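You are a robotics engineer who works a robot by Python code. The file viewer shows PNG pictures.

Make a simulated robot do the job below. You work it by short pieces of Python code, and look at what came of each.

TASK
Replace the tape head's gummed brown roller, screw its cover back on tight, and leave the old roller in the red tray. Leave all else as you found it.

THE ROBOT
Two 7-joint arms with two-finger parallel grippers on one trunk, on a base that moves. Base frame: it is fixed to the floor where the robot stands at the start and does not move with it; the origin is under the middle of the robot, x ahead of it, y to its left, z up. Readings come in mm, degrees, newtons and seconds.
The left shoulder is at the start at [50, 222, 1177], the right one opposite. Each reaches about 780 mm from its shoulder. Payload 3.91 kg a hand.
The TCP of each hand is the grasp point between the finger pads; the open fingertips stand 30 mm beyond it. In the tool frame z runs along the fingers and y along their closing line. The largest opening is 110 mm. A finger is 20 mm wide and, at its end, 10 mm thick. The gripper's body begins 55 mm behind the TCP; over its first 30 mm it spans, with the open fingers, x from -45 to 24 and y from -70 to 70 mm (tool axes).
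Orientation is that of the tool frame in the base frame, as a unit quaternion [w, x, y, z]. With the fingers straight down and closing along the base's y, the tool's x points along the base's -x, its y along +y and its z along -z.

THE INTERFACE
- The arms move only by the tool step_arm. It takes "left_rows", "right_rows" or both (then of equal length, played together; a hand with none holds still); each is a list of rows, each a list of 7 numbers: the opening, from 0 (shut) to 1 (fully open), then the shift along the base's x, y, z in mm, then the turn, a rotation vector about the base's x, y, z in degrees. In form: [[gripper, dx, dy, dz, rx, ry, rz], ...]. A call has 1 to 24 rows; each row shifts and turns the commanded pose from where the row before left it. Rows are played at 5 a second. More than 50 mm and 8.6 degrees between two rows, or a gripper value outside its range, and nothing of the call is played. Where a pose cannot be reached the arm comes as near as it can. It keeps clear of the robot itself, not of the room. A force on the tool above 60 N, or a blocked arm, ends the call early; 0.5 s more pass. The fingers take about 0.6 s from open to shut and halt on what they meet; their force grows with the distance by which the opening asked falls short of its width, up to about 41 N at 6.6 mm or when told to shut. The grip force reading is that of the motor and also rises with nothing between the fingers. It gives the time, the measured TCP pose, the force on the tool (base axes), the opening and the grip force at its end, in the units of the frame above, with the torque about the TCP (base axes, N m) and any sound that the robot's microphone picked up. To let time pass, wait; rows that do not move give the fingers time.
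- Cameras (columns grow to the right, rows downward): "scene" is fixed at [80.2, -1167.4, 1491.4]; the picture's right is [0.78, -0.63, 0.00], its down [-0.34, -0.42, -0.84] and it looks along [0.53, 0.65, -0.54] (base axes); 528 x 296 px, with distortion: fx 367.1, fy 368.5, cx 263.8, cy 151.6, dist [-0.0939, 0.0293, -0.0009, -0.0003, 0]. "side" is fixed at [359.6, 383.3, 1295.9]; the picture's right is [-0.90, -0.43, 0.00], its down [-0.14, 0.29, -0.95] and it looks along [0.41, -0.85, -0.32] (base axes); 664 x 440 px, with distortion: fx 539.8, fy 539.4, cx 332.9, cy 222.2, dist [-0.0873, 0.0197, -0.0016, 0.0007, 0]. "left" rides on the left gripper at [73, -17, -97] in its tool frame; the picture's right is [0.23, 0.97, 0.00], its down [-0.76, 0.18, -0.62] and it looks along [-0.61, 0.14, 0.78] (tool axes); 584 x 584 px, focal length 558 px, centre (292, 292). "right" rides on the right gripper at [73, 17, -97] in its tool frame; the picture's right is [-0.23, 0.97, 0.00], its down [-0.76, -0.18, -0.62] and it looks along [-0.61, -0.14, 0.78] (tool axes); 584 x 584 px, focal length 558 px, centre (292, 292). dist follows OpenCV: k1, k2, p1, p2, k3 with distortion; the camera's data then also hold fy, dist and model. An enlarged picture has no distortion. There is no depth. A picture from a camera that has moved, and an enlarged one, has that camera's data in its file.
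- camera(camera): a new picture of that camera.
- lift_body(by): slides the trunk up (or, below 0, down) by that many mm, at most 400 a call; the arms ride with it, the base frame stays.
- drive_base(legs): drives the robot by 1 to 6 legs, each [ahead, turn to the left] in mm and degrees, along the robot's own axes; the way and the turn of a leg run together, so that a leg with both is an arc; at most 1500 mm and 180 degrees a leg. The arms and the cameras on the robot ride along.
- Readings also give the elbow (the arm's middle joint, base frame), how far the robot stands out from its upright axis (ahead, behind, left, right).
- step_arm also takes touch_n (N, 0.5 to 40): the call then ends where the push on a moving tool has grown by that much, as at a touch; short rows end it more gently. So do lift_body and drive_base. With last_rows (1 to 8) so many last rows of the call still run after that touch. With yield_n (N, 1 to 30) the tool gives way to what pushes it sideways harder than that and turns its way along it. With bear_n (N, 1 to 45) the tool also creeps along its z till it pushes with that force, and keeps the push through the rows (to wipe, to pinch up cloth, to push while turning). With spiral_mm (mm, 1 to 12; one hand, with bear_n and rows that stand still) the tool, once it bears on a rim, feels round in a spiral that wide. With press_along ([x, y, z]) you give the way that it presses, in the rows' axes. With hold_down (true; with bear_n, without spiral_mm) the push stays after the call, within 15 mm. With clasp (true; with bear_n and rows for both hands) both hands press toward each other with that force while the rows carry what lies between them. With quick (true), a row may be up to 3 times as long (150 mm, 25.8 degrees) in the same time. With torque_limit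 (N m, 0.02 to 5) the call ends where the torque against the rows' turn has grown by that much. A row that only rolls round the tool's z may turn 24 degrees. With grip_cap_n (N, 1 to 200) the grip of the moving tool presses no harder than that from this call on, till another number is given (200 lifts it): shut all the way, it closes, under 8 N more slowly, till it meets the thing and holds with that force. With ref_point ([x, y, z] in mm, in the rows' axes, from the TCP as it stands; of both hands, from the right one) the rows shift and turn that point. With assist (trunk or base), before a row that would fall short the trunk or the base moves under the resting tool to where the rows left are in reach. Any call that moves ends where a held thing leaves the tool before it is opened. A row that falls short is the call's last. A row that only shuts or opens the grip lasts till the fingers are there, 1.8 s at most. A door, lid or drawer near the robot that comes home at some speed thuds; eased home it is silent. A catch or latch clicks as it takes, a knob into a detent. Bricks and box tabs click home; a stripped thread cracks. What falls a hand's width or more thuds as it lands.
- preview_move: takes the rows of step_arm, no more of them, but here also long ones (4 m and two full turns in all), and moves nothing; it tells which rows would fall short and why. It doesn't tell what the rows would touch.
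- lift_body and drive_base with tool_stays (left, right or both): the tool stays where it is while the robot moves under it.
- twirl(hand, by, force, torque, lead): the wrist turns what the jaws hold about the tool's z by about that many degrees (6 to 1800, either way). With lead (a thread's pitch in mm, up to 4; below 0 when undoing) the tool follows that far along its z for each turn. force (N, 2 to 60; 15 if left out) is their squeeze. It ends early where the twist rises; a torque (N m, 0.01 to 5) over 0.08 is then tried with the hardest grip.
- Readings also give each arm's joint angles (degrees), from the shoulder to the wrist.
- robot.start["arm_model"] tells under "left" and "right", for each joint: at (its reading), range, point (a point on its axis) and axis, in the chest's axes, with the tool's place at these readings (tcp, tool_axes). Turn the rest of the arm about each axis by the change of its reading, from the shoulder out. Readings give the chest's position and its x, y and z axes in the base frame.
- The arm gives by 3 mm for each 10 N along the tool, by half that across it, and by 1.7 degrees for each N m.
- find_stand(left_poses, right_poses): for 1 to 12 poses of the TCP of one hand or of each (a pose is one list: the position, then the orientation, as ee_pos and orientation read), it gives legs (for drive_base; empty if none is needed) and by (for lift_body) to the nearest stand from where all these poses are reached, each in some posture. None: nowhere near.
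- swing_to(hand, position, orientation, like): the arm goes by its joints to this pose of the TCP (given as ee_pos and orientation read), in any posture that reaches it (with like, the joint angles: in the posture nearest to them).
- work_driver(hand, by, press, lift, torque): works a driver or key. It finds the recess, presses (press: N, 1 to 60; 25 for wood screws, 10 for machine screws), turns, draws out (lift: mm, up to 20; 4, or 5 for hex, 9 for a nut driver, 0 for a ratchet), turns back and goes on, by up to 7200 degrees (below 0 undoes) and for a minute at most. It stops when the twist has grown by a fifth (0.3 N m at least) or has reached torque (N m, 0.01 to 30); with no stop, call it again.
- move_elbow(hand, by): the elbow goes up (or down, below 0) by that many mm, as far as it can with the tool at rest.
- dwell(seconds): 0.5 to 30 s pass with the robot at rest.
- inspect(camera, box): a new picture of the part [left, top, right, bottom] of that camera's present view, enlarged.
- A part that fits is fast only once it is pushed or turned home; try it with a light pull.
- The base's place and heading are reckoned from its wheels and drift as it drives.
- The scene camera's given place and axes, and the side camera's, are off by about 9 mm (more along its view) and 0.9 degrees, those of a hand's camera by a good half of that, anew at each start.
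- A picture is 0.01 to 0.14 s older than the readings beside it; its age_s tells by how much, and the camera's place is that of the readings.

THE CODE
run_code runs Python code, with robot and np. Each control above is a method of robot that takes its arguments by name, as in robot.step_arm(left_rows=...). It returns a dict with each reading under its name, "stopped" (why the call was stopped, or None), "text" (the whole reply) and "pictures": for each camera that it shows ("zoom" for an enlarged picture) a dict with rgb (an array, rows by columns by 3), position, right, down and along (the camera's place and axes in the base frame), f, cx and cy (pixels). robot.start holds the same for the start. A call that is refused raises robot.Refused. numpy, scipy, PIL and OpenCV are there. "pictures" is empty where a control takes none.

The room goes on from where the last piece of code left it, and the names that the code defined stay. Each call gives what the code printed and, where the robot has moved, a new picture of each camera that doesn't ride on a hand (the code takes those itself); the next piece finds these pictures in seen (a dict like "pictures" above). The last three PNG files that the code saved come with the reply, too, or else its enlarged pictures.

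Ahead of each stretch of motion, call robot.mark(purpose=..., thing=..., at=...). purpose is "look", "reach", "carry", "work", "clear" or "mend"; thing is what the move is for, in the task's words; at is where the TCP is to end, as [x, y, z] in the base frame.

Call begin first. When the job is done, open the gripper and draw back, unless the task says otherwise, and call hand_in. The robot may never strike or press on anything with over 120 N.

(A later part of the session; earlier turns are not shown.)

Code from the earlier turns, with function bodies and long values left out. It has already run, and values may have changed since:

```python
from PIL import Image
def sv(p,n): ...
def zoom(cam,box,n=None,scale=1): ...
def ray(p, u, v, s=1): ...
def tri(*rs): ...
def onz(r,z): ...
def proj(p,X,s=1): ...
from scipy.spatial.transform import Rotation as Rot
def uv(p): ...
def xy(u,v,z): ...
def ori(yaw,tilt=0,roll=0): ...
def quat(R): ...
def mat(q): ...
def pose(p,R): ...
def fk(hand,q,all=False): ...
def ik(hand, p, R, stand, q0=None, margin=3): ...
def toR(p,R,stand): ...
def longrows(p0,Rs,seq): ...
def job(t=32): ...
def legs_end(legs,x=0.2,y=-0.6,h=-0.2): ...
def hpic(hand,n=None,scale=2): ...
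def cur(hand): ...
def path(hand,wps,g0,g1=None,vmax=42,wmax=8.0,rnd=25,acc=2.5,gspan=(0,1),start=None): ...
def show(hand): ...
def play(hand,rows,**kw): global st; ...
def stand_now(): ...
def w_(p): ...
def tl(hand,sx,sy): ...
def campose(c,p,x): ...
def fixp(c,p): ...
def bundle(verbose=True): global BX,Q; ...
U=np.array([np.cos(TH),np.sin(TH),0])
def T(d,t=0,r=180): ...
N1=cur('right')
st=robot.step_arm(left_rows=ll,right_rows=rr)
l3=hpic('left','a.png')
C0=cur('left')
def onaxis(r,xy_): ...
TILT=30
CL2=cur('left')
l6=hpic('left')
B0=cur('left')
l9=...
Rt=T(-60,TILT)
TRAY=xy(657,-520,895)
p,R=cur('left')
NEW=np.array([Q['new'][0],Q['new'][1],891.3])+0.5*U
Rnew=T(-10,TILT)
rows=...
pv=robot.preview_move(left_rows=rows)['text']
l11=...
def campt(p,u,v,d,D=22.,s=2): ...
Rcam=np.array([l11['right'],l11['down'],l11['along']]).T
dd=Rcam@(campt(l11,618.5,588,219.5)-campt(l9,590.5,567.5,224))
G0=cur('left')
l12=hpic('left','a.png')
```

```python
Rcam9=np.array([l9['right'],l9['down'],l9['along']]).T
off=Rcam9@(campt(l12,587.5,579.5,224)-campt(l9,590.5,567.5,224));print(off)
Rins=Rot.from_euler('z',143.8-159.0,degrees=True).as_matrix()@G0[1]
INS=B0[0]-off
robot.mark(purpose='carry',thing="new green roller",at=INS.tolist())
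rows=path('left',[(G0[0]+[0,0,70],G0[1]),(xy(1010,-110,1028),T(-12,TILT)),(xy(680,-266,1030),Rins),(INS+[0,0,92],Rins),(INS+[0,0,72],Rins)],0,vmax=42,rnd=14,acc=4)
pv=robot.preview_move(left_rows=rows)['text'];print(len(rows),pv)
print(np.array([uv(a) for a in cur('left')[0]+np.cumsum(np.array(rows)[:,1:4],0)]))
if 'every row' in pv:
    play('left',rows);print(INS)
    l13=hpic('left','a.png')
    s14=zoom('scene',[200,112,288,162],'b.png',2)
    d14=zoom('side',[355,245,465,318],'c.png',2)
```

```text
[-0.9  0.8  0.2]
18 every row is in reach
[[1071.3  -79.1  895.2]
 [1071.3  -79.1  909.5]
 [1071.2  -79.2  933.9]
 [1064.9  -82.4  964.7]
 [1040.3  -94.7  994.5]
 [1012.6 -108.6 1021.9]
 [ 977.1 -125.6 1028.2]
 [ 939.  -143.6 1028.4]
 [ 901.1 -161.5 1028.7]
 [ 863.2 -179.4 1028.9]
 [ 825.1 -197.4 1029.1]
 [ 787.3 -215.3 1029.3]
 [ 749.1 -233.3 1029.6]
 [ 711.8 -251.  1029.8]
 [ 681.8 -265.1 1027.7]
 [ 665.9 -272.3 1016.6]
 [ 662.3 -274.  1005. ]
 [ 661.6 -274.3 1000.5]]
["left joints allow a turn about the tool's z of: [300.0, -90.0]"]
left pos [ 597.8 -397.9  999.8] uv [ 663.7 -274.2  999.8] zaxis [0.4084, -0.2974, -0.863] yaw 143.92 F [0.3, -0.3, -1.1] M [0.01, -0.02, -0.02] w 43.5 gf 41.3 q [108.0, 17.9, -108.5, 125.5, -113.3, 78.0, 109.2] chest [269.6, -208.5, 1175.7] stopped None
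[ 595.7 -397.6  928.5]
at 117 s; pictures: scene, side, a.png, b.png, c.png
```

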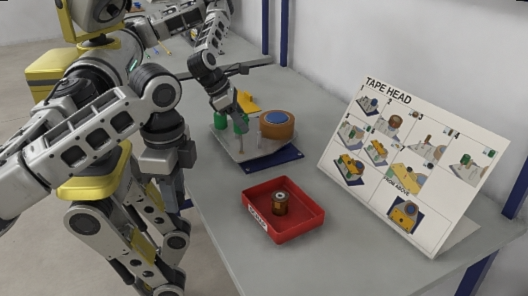

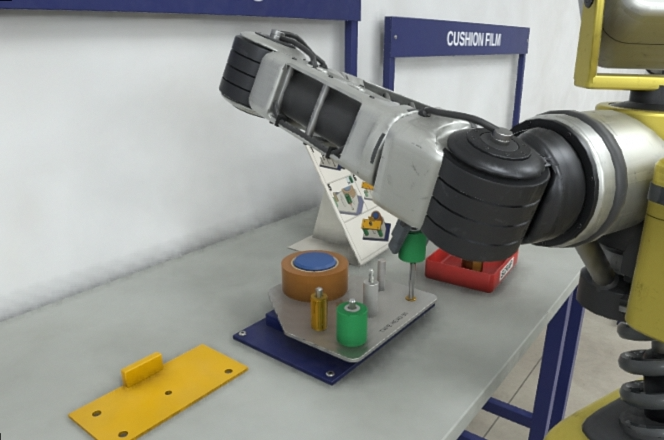

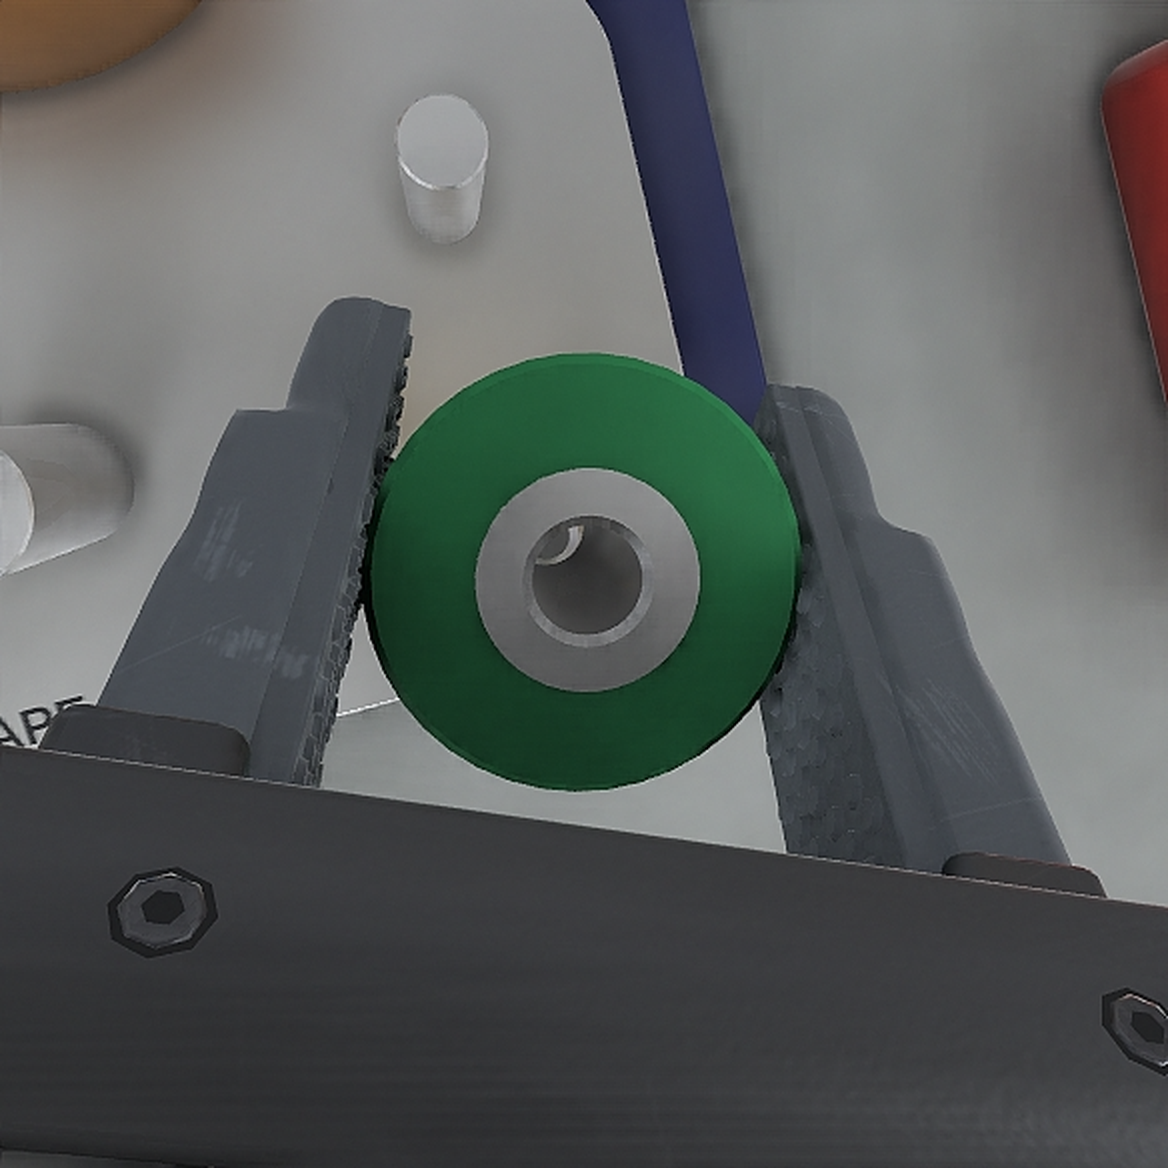

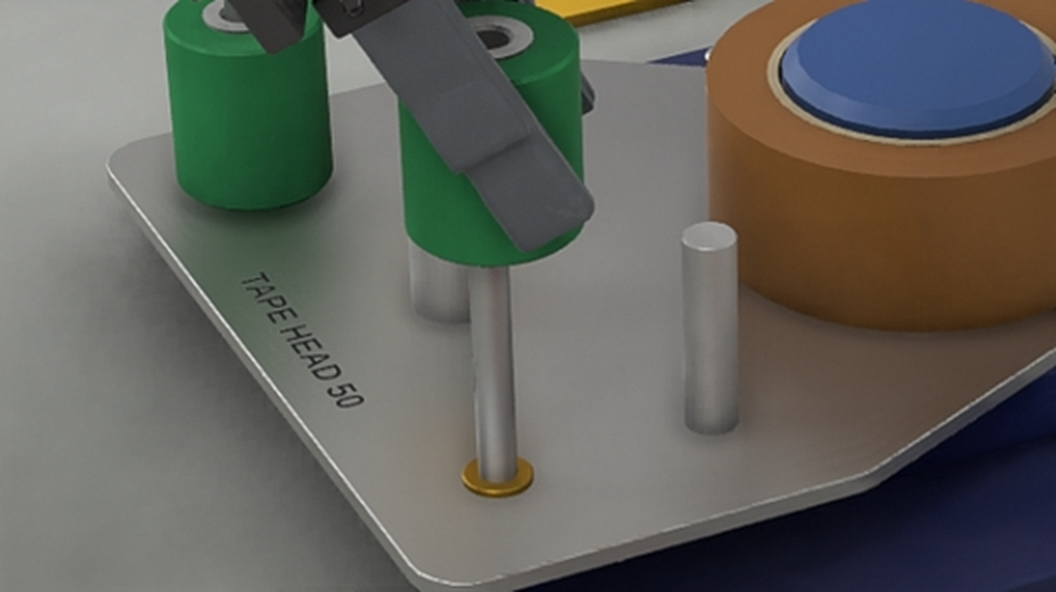

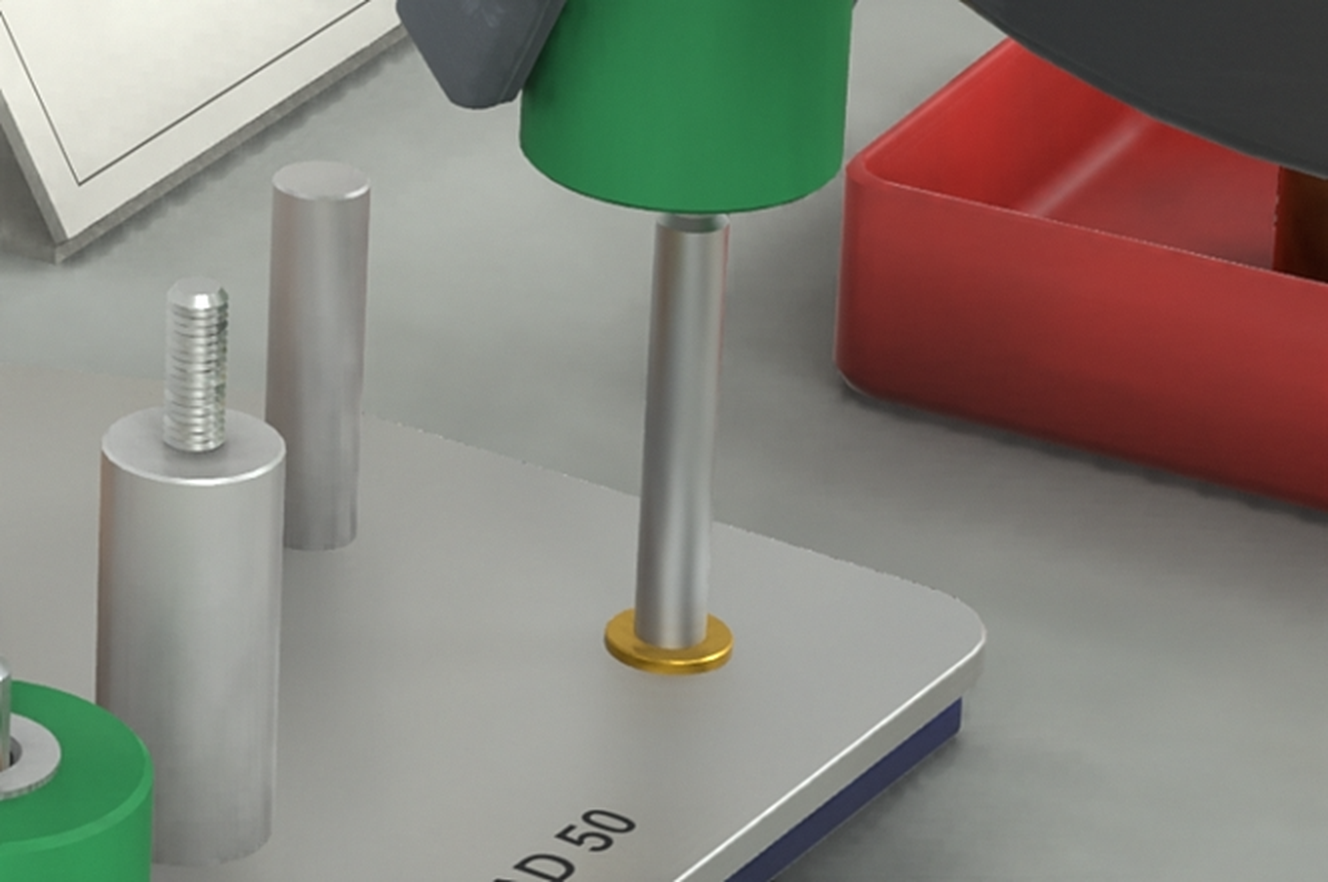

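```python
p,R=cur('left');e=INS-p
robot.mark(purpose='carry',thing="new green roller",at=INS.tolist())
rows=[[0,e[0]*.7,e[1]*.7,-1,0,0,0],[0,e[0]*.3,e[1]*.3,-2,0,0,0],[0,0,0,-3,0,0,0],[0,0,0,-3,0,0,0],[0,0,0,-4,0,0,0]]+[[0,0,0,-5,0,0,0]]*10+[[0,0,0,-3,0,0,0]]+[[0,0,0,-2,0,0,0]]*5
play('left',[[float(a) for a in r] for r in rows],touch_n=5)
l14=hpic('left','a.png',1)
s15=zoom('scene',[200,112,288,162],'b.png',2)
d15=zoom('side',[355,245,465,318],'c.png',2)
```

```text
["left joints allow a turn about the tool's z of: [200.0, -100.0]", "stopped in row 21 (left hand): the force on the tool changed by as much as was asked; the commanded pose now lies on the row's line, as far along as the tool got"]
left pos [ 594.7 -397.8  929.1] uv [ 660.6 -274.7  929.1] zaxis [0.4084, -0.2974, -0.863] yaw 143.92 F [0.1, 0.4, 0.4] M [-0.01, 0.0, 0.01] w 43.5 gf 41.3 q [99.2, 14.6, -116.2, 123.0, -125.8, 75.8, 115.0] chest [270.0, -208.6, 1176.4] stopped stopped in row 21 (left hand): the force on the tool changed by as much as was asked; the commanded pose now lies on the row's line, as far along as the tool got
at 121 s; pictures: scene, side, a.png, b.png, c.png
```

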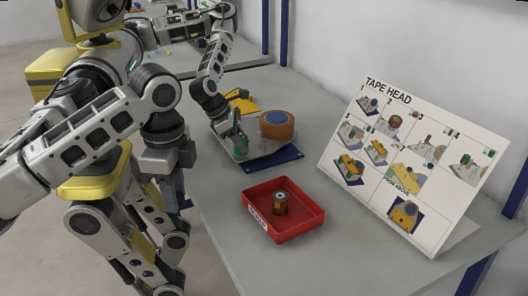

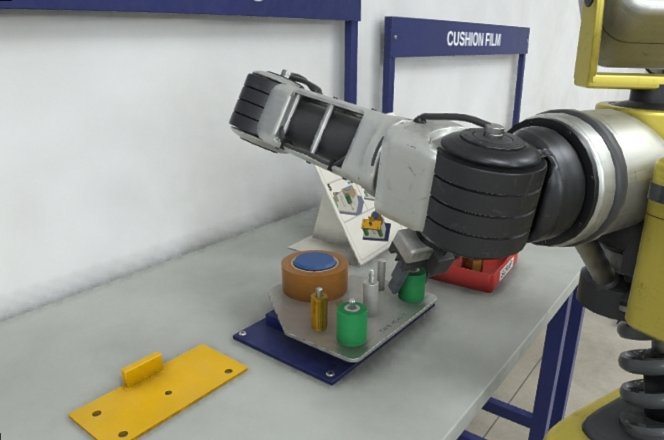

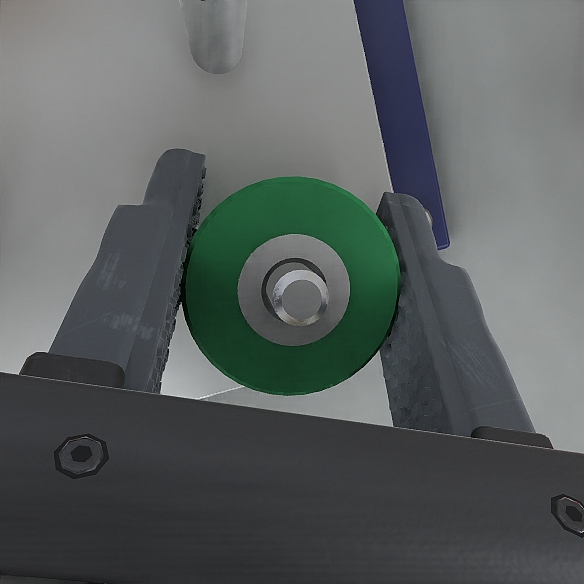

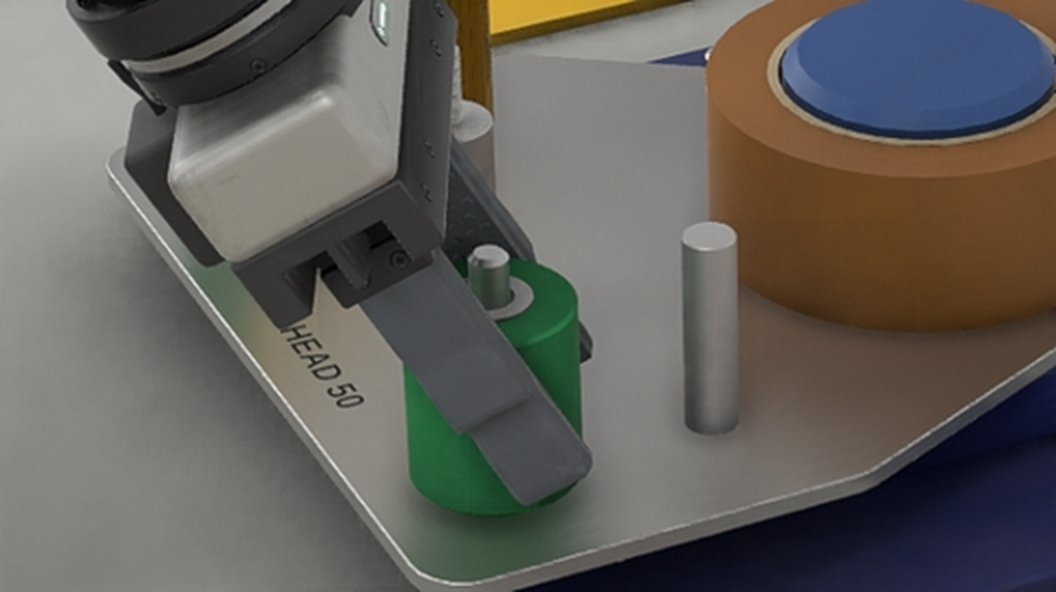

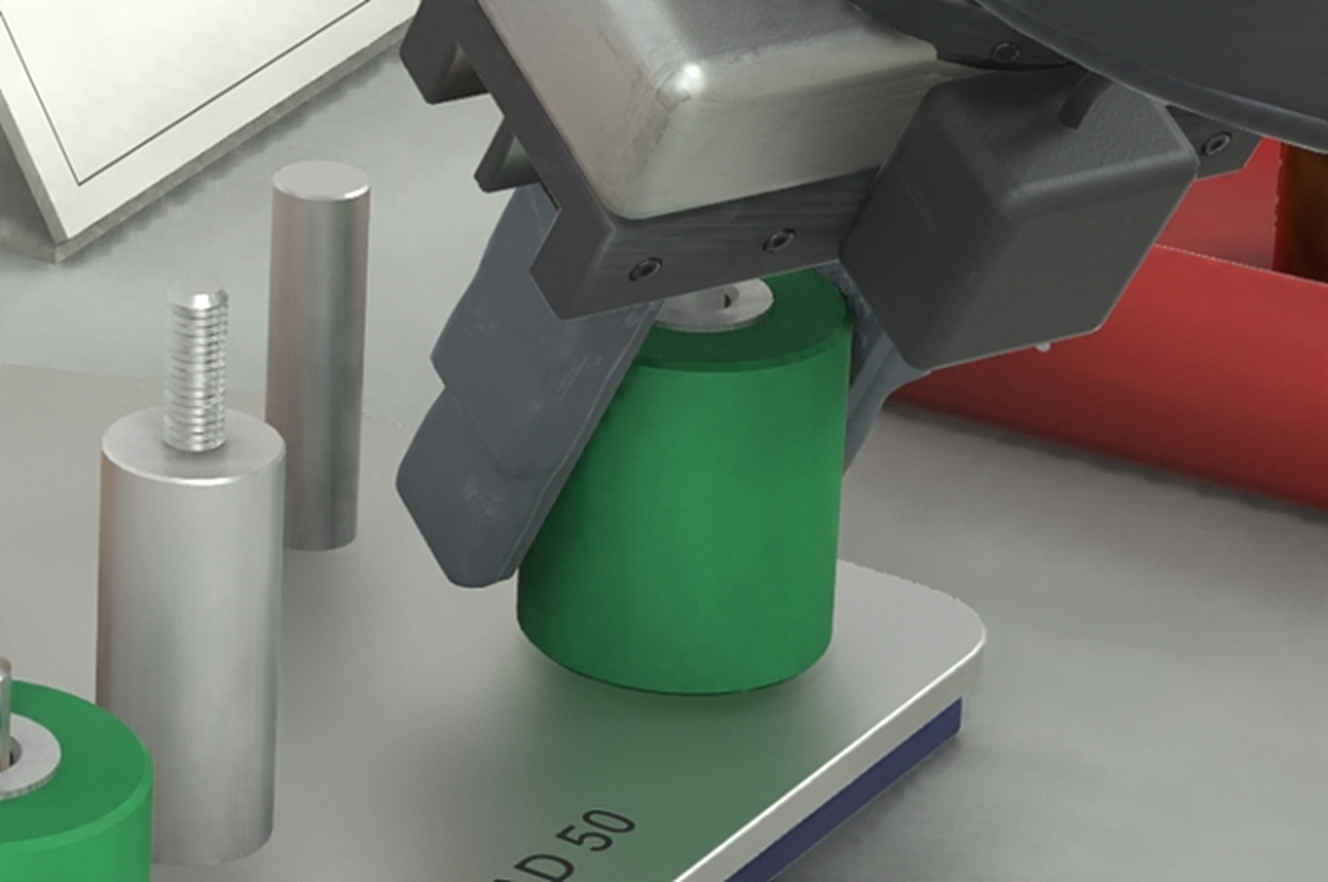

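```python
p,R=cur('left')
robot.mark(purpose='clear',thing="new green roller",at=(p+[0,0,70]).tolist())
play('left',[[0.6,0,0,0,0,0,0]])
tg=CL2[0].copy();Rc=T(-90)
robot.mark(purpose='reach',thing="tape head's cover",at=tg.tolist())
rows=path('left',[(p+[0,0,65],R),(xy(665,-262,1024),T(-28,TILT-1.5)),(xy(815,20,1020),T(-76,6)),(tg+[0,0,62],Rc),(tg,Rc)],0.6,0.3,gspan=(0.3,0.7),vmax=42,rnd=16,acc=4)
pv=robot.preview_move(left_rows=rows)['text'];print(len(rows),pv)
if 'every row' in pv:
    play('left',rows);print(tg)
    l15=hpic('left')
    Image.fromarray(np.hstack([l3['rgb'],l6['rgb'],l15['rgb']]).astype(np.uint8)).save('a.png')
    d16=zoom('side',[290,235,440,350],'c.png',1)
```

```text
["left joints allow a turn about the tool's z of: [200.0, -100.0]"]
left pos [ 594.5 -398.   928.3] uv [ 660.5 -274.9  928.3] zaxis [0.4084, -0.2974, -0.863] yaw 143.92 F [0.0, -0.5, -1.0] M [0.01, 0.0, 0.02] w 66.7 gf 0.1 q [99.1, 14.4, -116.2, 123.1, -125.8, 76.0, 115.3] chest [270.1, -208.6, 1176.4] stopped None
19 every row is in reach
["left joints allow a turn about the tool's z of: [110.0, -220.0]"]
left pos [868.4 -56.1 890.5] uv [862.8 113.6 890.5] zaxis [-0.0038, 0.0046, -1.0] yaw 78.97 F [-0.2, 0.1, -1.0] M [0.0, 0.01, 0.02] w 32.1 gf 0.1 q [101.4, 73.0, -123.1, 89.1, -86.2, 68.3, -53.4] chest [270.1, -208.6, 1176.2] stopped None
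[866.6 -56.7 888.7]
at 126 s; pictures: scene, side, a.png, c.png
```

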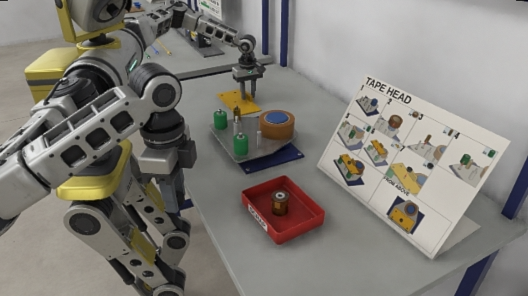

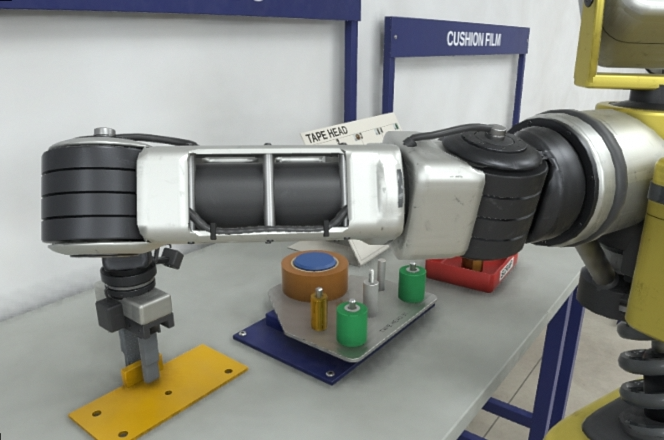

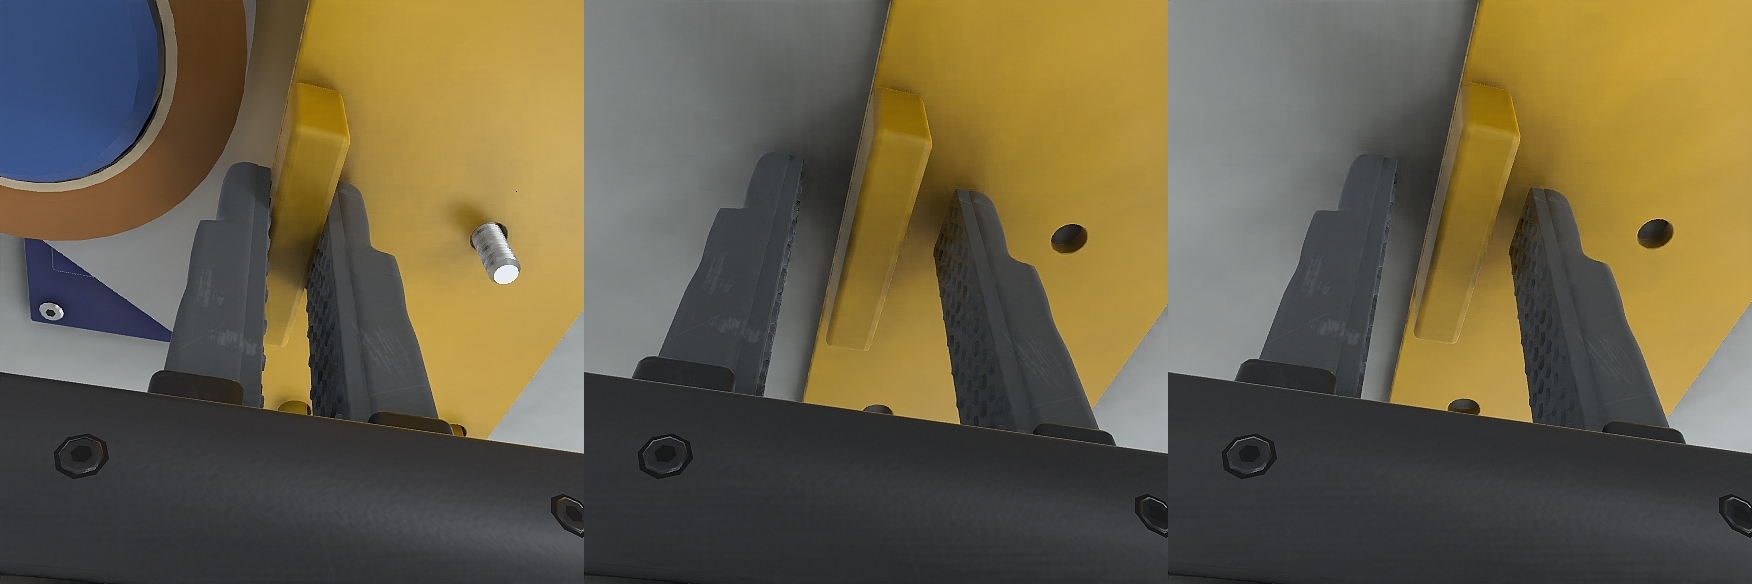

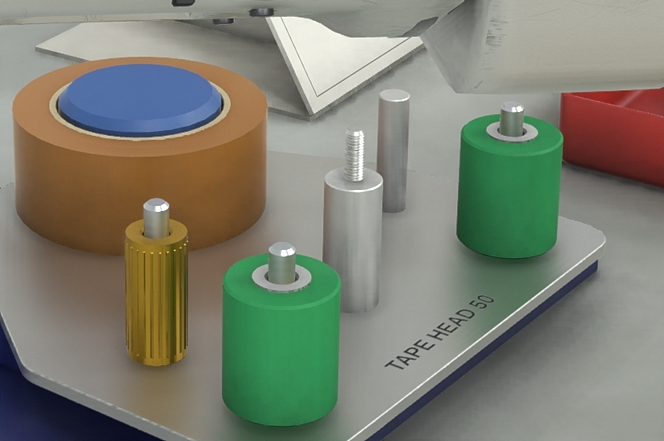

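```python
play('left',[[0.18,0,0,-1.8,0,0,0],[0,0,0,0,0,0,0],[0,0,0,0,0,0,0]])
CG=cur('left');l16=hpic('left')
if 9<st['left_gripper_width']<13:
    CT=C0[0]+0.6*U
    robot.mark(purpose='carry',thing="tape head's cover",at=CT.tolist())
    Rcv=Rot.from_euler('z',78.8-np.degrees(np.arctan2(-CG[1][0,1],CG[1][1,1])),degrees=True).as_matrix()@CG[1]
    rows=path('left',[(xy(861,113,950),Rcv),(xy(850,95,1018),Rcv),(xy(748,-175,1032),Rcv),(CT+[0,0,42],Rcv),(CT+[0,0,29],Rcv)],0,vmax=36,rnd=14,acc=4)
    pv=robot.preview_move(left_rows=rows)['text'];print(len(rows),pv)
    if 'every row' in pv:
        play('left',rows);print(CT)
        l17=hpic('left','a.png')
        s17=zoom('scene',[195,85,283,140],'b.png',2)
        d17=zoom('side',[290,225,432,320],'c.png',2)
```

```text
["left joints allow a turn about the tool's z of: [110.0, -220.0]"]
left pos [868.1 -55.6 889.7] uv [862.4 114.1 889.7] zaxis [-0.0038, 0.0046, -1.0] yaw 78.97 F [-0.3, 1.3, 2.5] M [0.01, 0.04, 0.0] w 11.6 gf 41.2 q [101.2, 72.9, -123.0, 89.0, -86.3, 68.1, -53.4] chest [269.8, -208.6, 1176.3] stopped None
17 every row is in reach
["left joints allow a turn about the tool's z of: [170.0, -190.0]"]
left pos [ 692.3 -329.6 1006.5] uv [ 743.1 -188.9 1006.5] zaxis [-0.0007, 0.0072, -1.0] yaw 78.56 F [0.7, 0.1, -3.5] M [0.03, -0.14, 0.02] w 11.6 gf 41.4 q [109.2, 35.7, -110.3, 106.5, -77.2, 77.8, -1.6] chest [270.2, -208.8, 1176.5] stopped None
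[ 692.3 -329.   979.8]
at 131 s; pictures: scene, side, a.png, b.png, c.png
```

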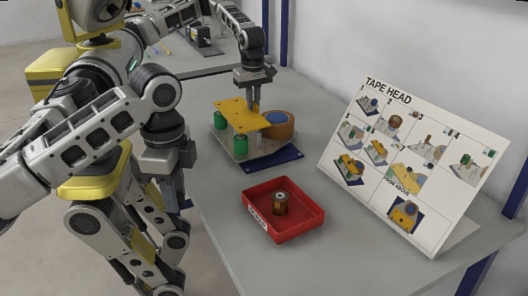

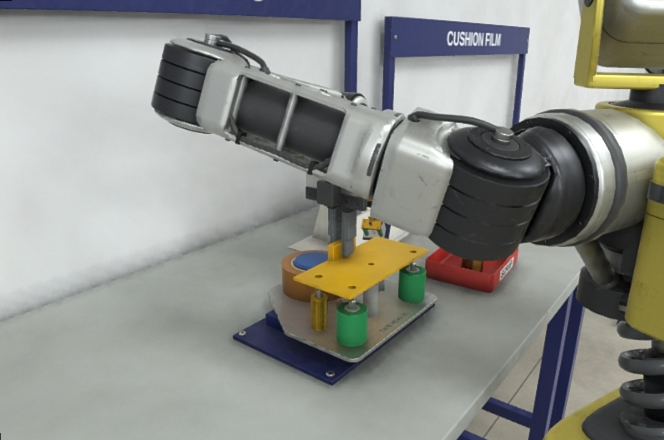

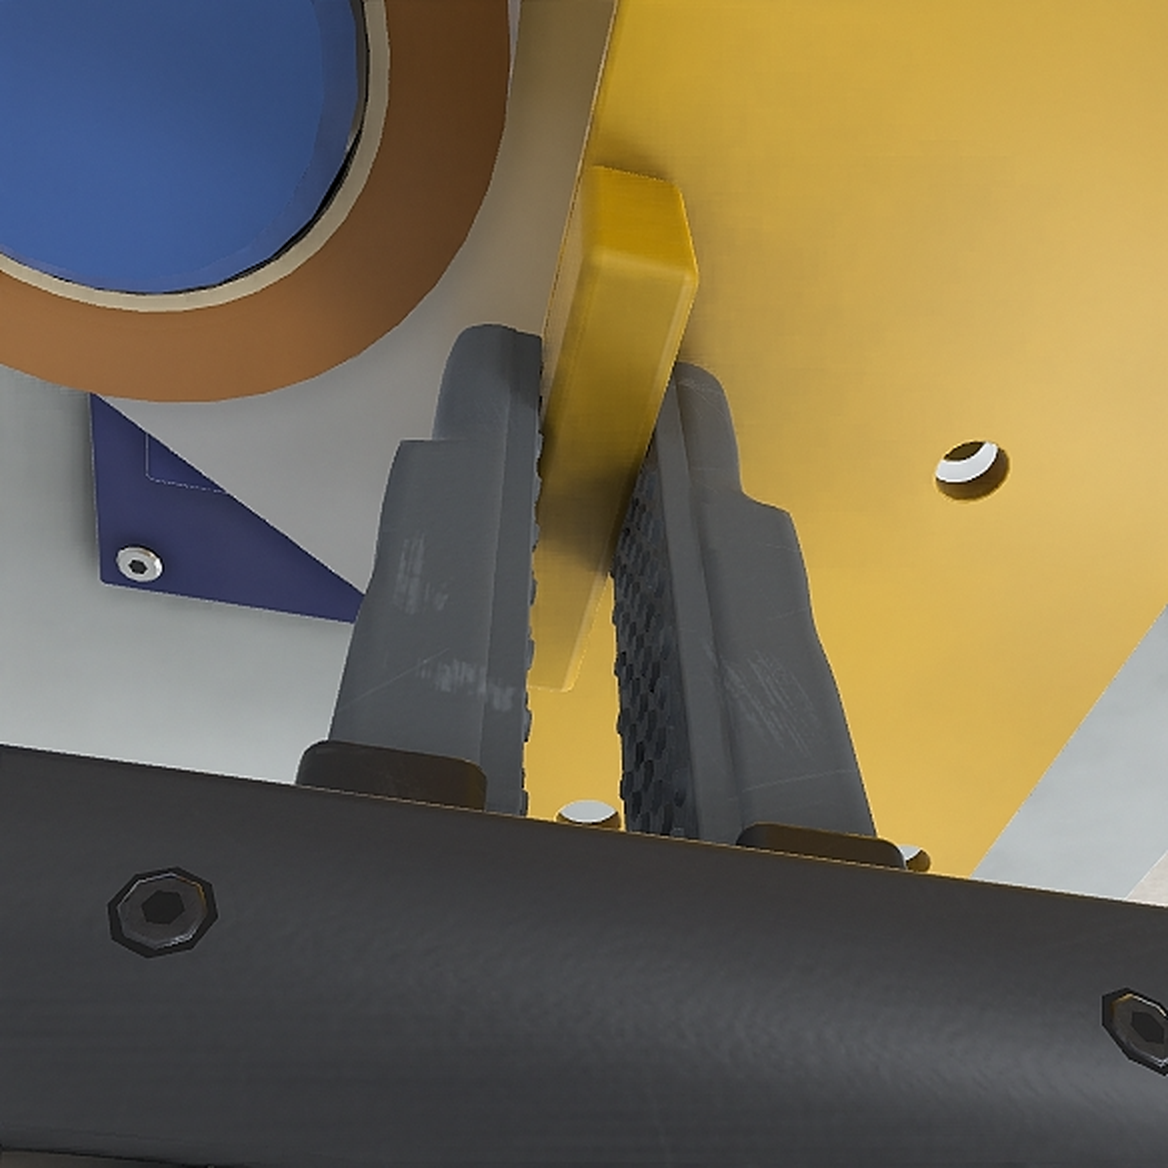

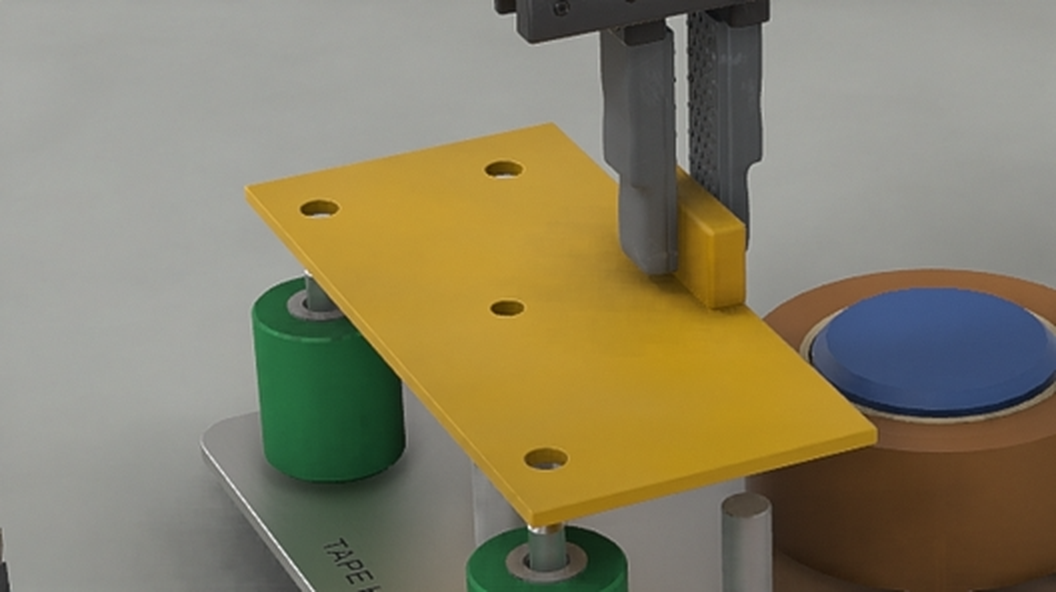

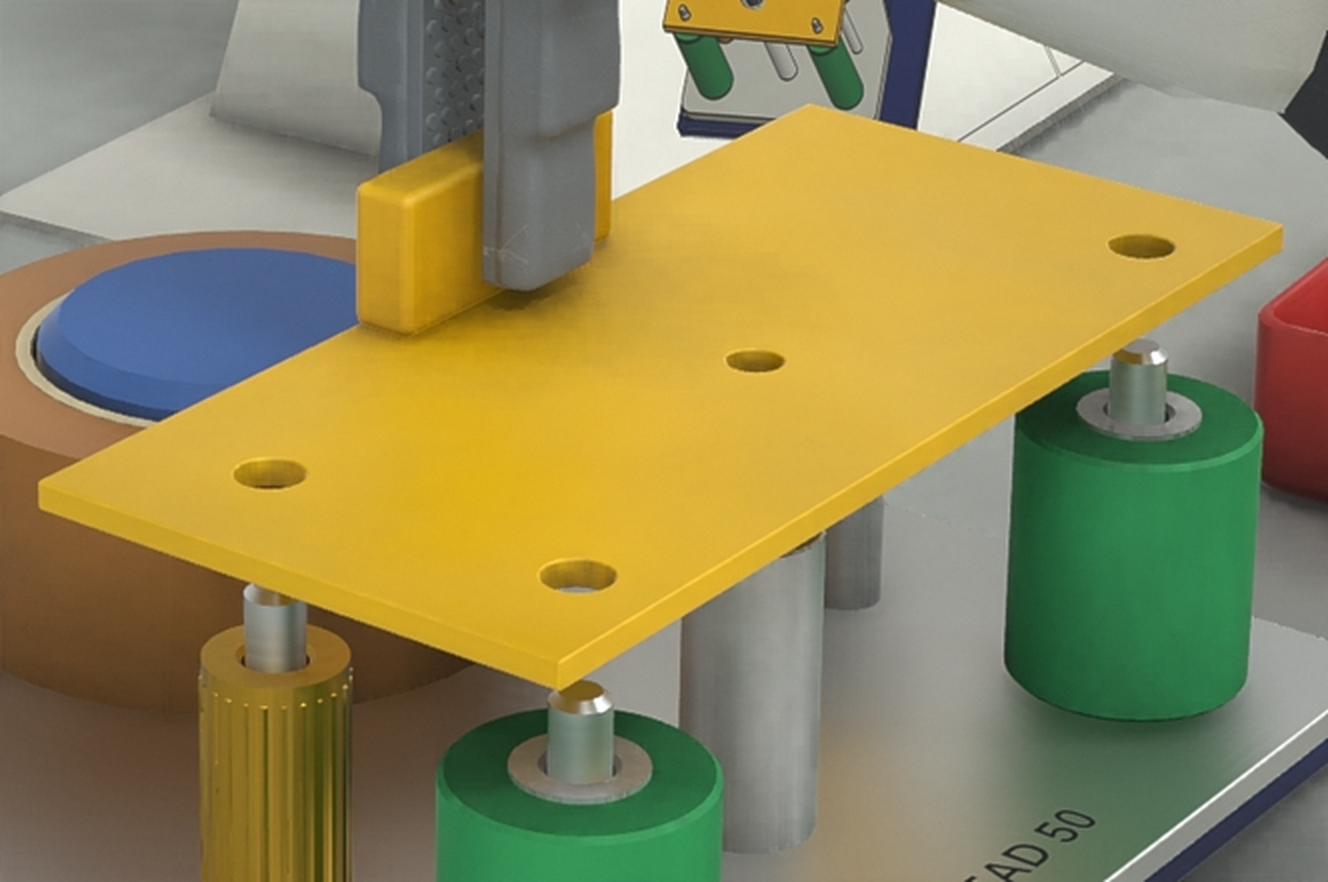

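```python
cs,cd=fixp('scene',s17),fixp('side',d17)
for k,a,b in [('pinG',(319.5,208),(578,576)),('pinK',(503.5,169),(269.5,473)),('stud',(507,308),(755,361)),('pinB',(545.5,458),(1141,246))]:
    X,e=tri(ray(cs,*a,2),ray(cd,*b,2));print(k,uv(X-Q[k]),np.round(e,2))
```

```text
pinG [ 0.9  0.1 19.4] [0.2 0.2]
pinK [ 0.8  0.  19.4] [0.1 0.1]
stud [ 0.5 -0.4  7.5] [0. 0.]
pinB [ 0.7  0.1 19.3] [0.1 0.1]
at 131 s; pictures: none, as the robot has not moved
```

```python
e=-0.7*U
rows=[[0,e[0],e[1],-1.5,0,0,0]]+[[0,0,0,-3,0,0,0]]*7+[[0,0,0,-1.7,0,0,0]]*5
play('left',[[float(a) for a in r] for r in rows],touch_n=5)
l18=hpic('left','a.png',1)
s18=zoom('scene',[195,92,283,142],'b.png',2)
d18=zoom('side',[290,225,432,320],'c.png',2)
```

```text
["left joints allow a turn about the tool's z of: [170.0, -180.0]", "stopped in row 12 (left hand): the force on the tool changed by as much as was asked; the commanded pose now lies on the row's line, as far along as the tool got"]
left pos [ 691.3 -330.4  980.9] uv [ 742.3 -189.8  980.9] zaxis [0.0006, 0.0056, -1.0] yaw 78.55 F [0.2, -0.3, -2.0] M [-0.06, -0.06, 0.0] w 11.6 gf 40.7 q [106.4, 35.6, -111.6, 106.7, -80.1, 75.3, -0.9] chest [270.2, -208.7, 1176.5] stopped stopped in row 12 (left hand): the force on the tool changed by as much as was asked; the commanded pose now lies on the row's line, as far along as the tool got
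at 134 s; pictures: scene, side, a.png, b.png, c.png
```

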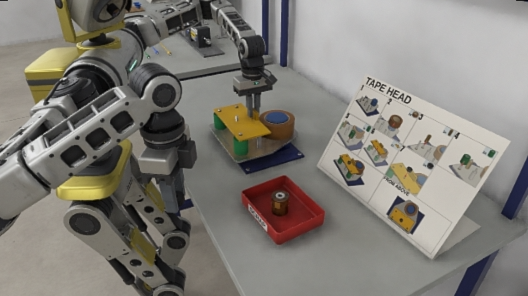

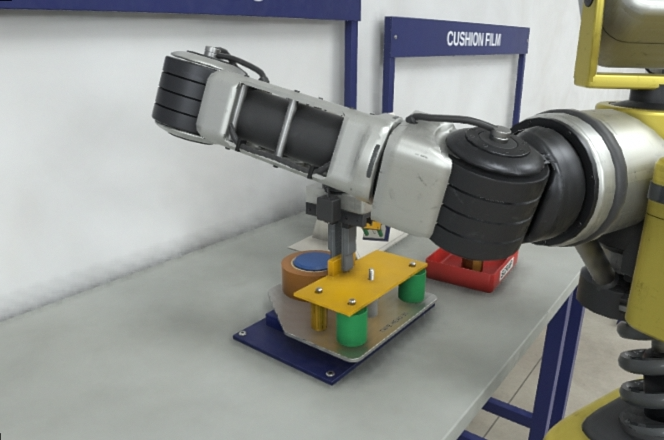

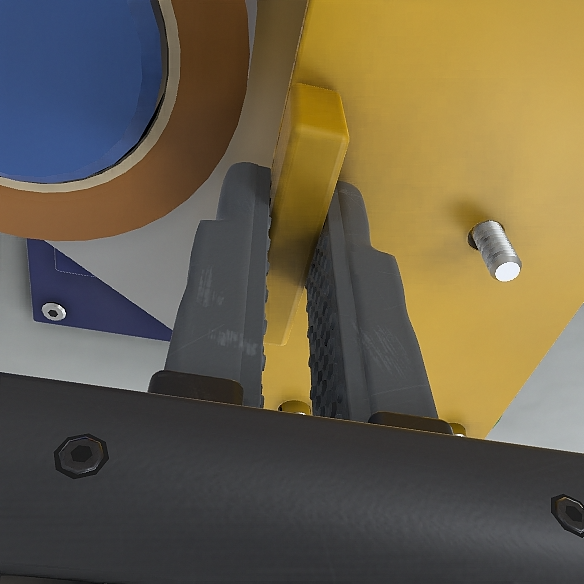

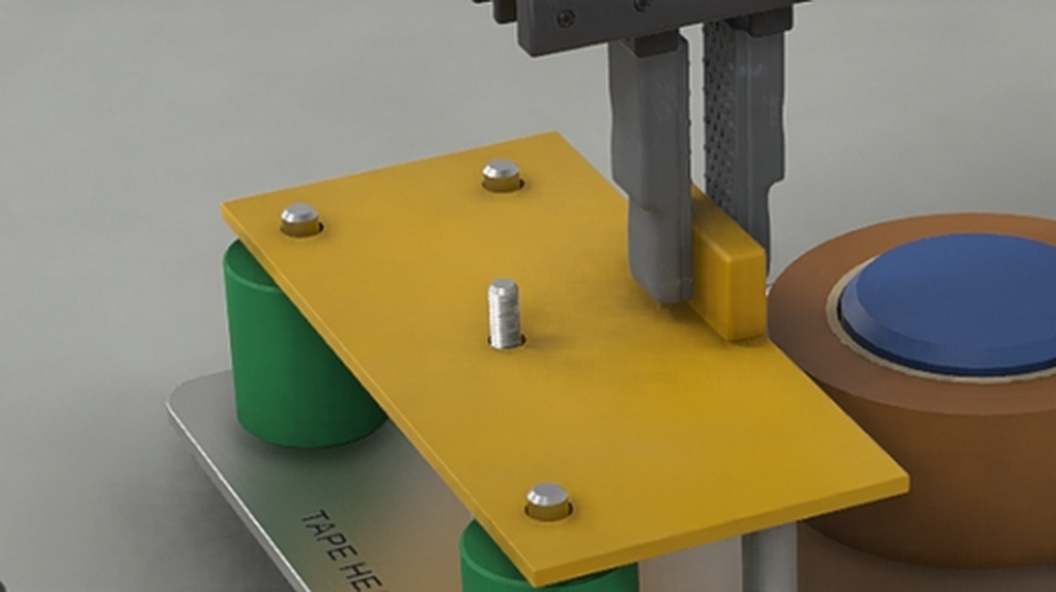

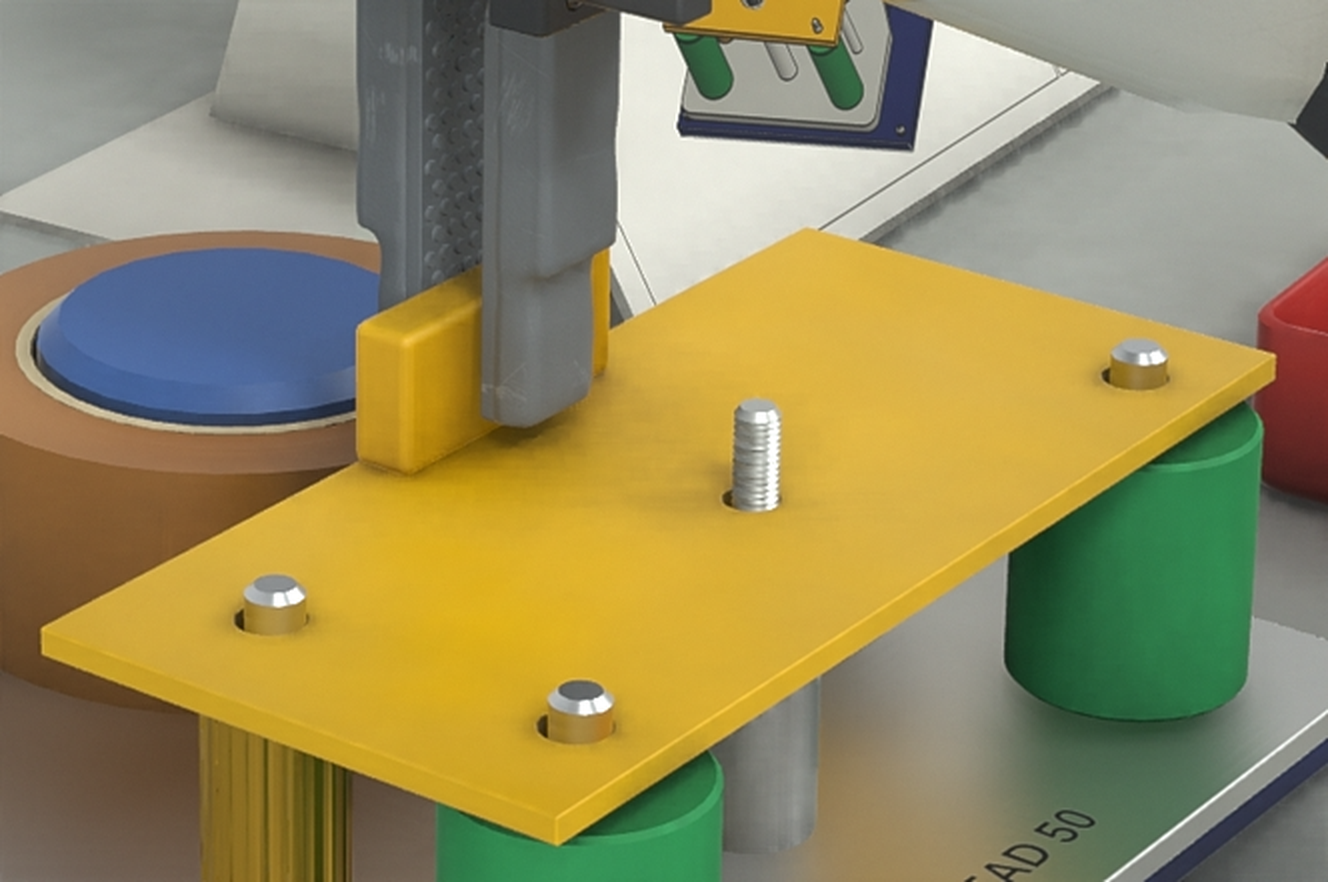

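```python
p,R=cur('left');Lend=xy(800,60,1110)
robot.mark(purpose='clear',thing="tape head's cover",at=Lend.tolist())
play('left',[[0.2,0,0,0,0,0,0],[0.34,0,0,0,0,0,0]])
Rn=ori(25);NH=np.array([N1[0][0]-0.3,N1[0][1]+0.4,1006.])
ll=path('left',[(p+[0,0,55],R),(xy(752,-150,1070),R),(Lend,R)],0.34,0.8,gspan=(0.25,0.9),vmax=40,rnd=16,acc=3)
rr=path('right',[(xy(590,-420,1075),ori(0)),(xy(680,-205,1052),Rn),(NH+[0,0,22],Rn),(NH,Rn)],0,vmax=40,rnd=14,acc=4)
rr=[[0,0,0,0,0,0,0]]*1+rr
n=max(len(ll),len(rr));ll+=[[0.8,0,0,0,0,0,0]]*(n-len(ll));rr+=[[0,0,0,0,0,0,0]]*(n-len(rr))
pl=cur('left')[0]+np.cumsum(np.array(ll)[:,1:4],0);pr=cur('right')[0]+np.cumsum(np.array(rr)[:,1:4],0)
dmin=np.linalg.norm((pl-pr)[:,:2],axis=1).min()
pv=robot.preview_move(left_rows=ll,right_rows=rr)['text'];print(n,dmin,pv)
if 'every row' in pv and dmin>250:
    robot.mark(purpose='carry',thing="cover's thumb nut",at=[NH[0],NH[1],987])
    st=robot.step_arm(left_rows=ll,right_rows=rr);print(st['text'].split('chest axes')[1]);show('left');show('right');print(NH)
    r6=hpic('right','a.png',1)
    s19=zoom('scene',[195,90,283,140],'b.png',2)
    d19=zoom('side',[315,235,425,308],'c.png',2)
```

```text
["left joints allow a turn about the tool's z of: [170.0, -180.0]"]
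left pos [ 690.7 -328.   981.4] uv [ 741.3 -187.6  981.4] zaxis [0.0021, 0.0069, -1.0] yaw 78.55 F [-0.6, 0.1, -0.4] M [0.02, 0.01, 0.02] w 37.5 gf 0.2 q [106.5, 35.6, -111.6, 107.0, -80.2, 75.3, -0.7] chest [270.1, -208.6, 1176.5] stopped None
20 272.600013724823 every row is in reach
: [[0.8359, -0.5489, 0.0], [0.5489, 0.8359, 0.0], [0.0001, 0.0, 1.0]]
left pos [ 796.9  -97.2 1109.2] uv [ 800.6   59.4 1109.2] zaxis [-0.0082, 0.0037, -1.0] yaw 78.39 F [0.8, -0.5, -0.4] M [0.0, -0.01, 0.0] w 88.0 gf 0.0 q [123.3, 75.5, -105.3, 105.3, -77.2, 104.5, -38.0] chest [270.1, -208.6, 1176.8] stopped None
right pos [ 637.7 -315.  1005.4] uv [ 686.7 -185.1 1005.4] zaxis [-0.002, -0.0004, -1.0] yaw 25.07 F [0.0, -0.1, 0.4] M [-0.01, -0.01, 0.02] w 30.6 gf 39.9 q [92.6, -5.2, -89.4, 84.5, -87.5, 90.6, -148.6] chest [270.1, -208.6, 1176.8] stopped None
[ 637.2 -317.8 1006. ]
at 139 s; pictures: scene, side, a.png, b.png, c.png
```

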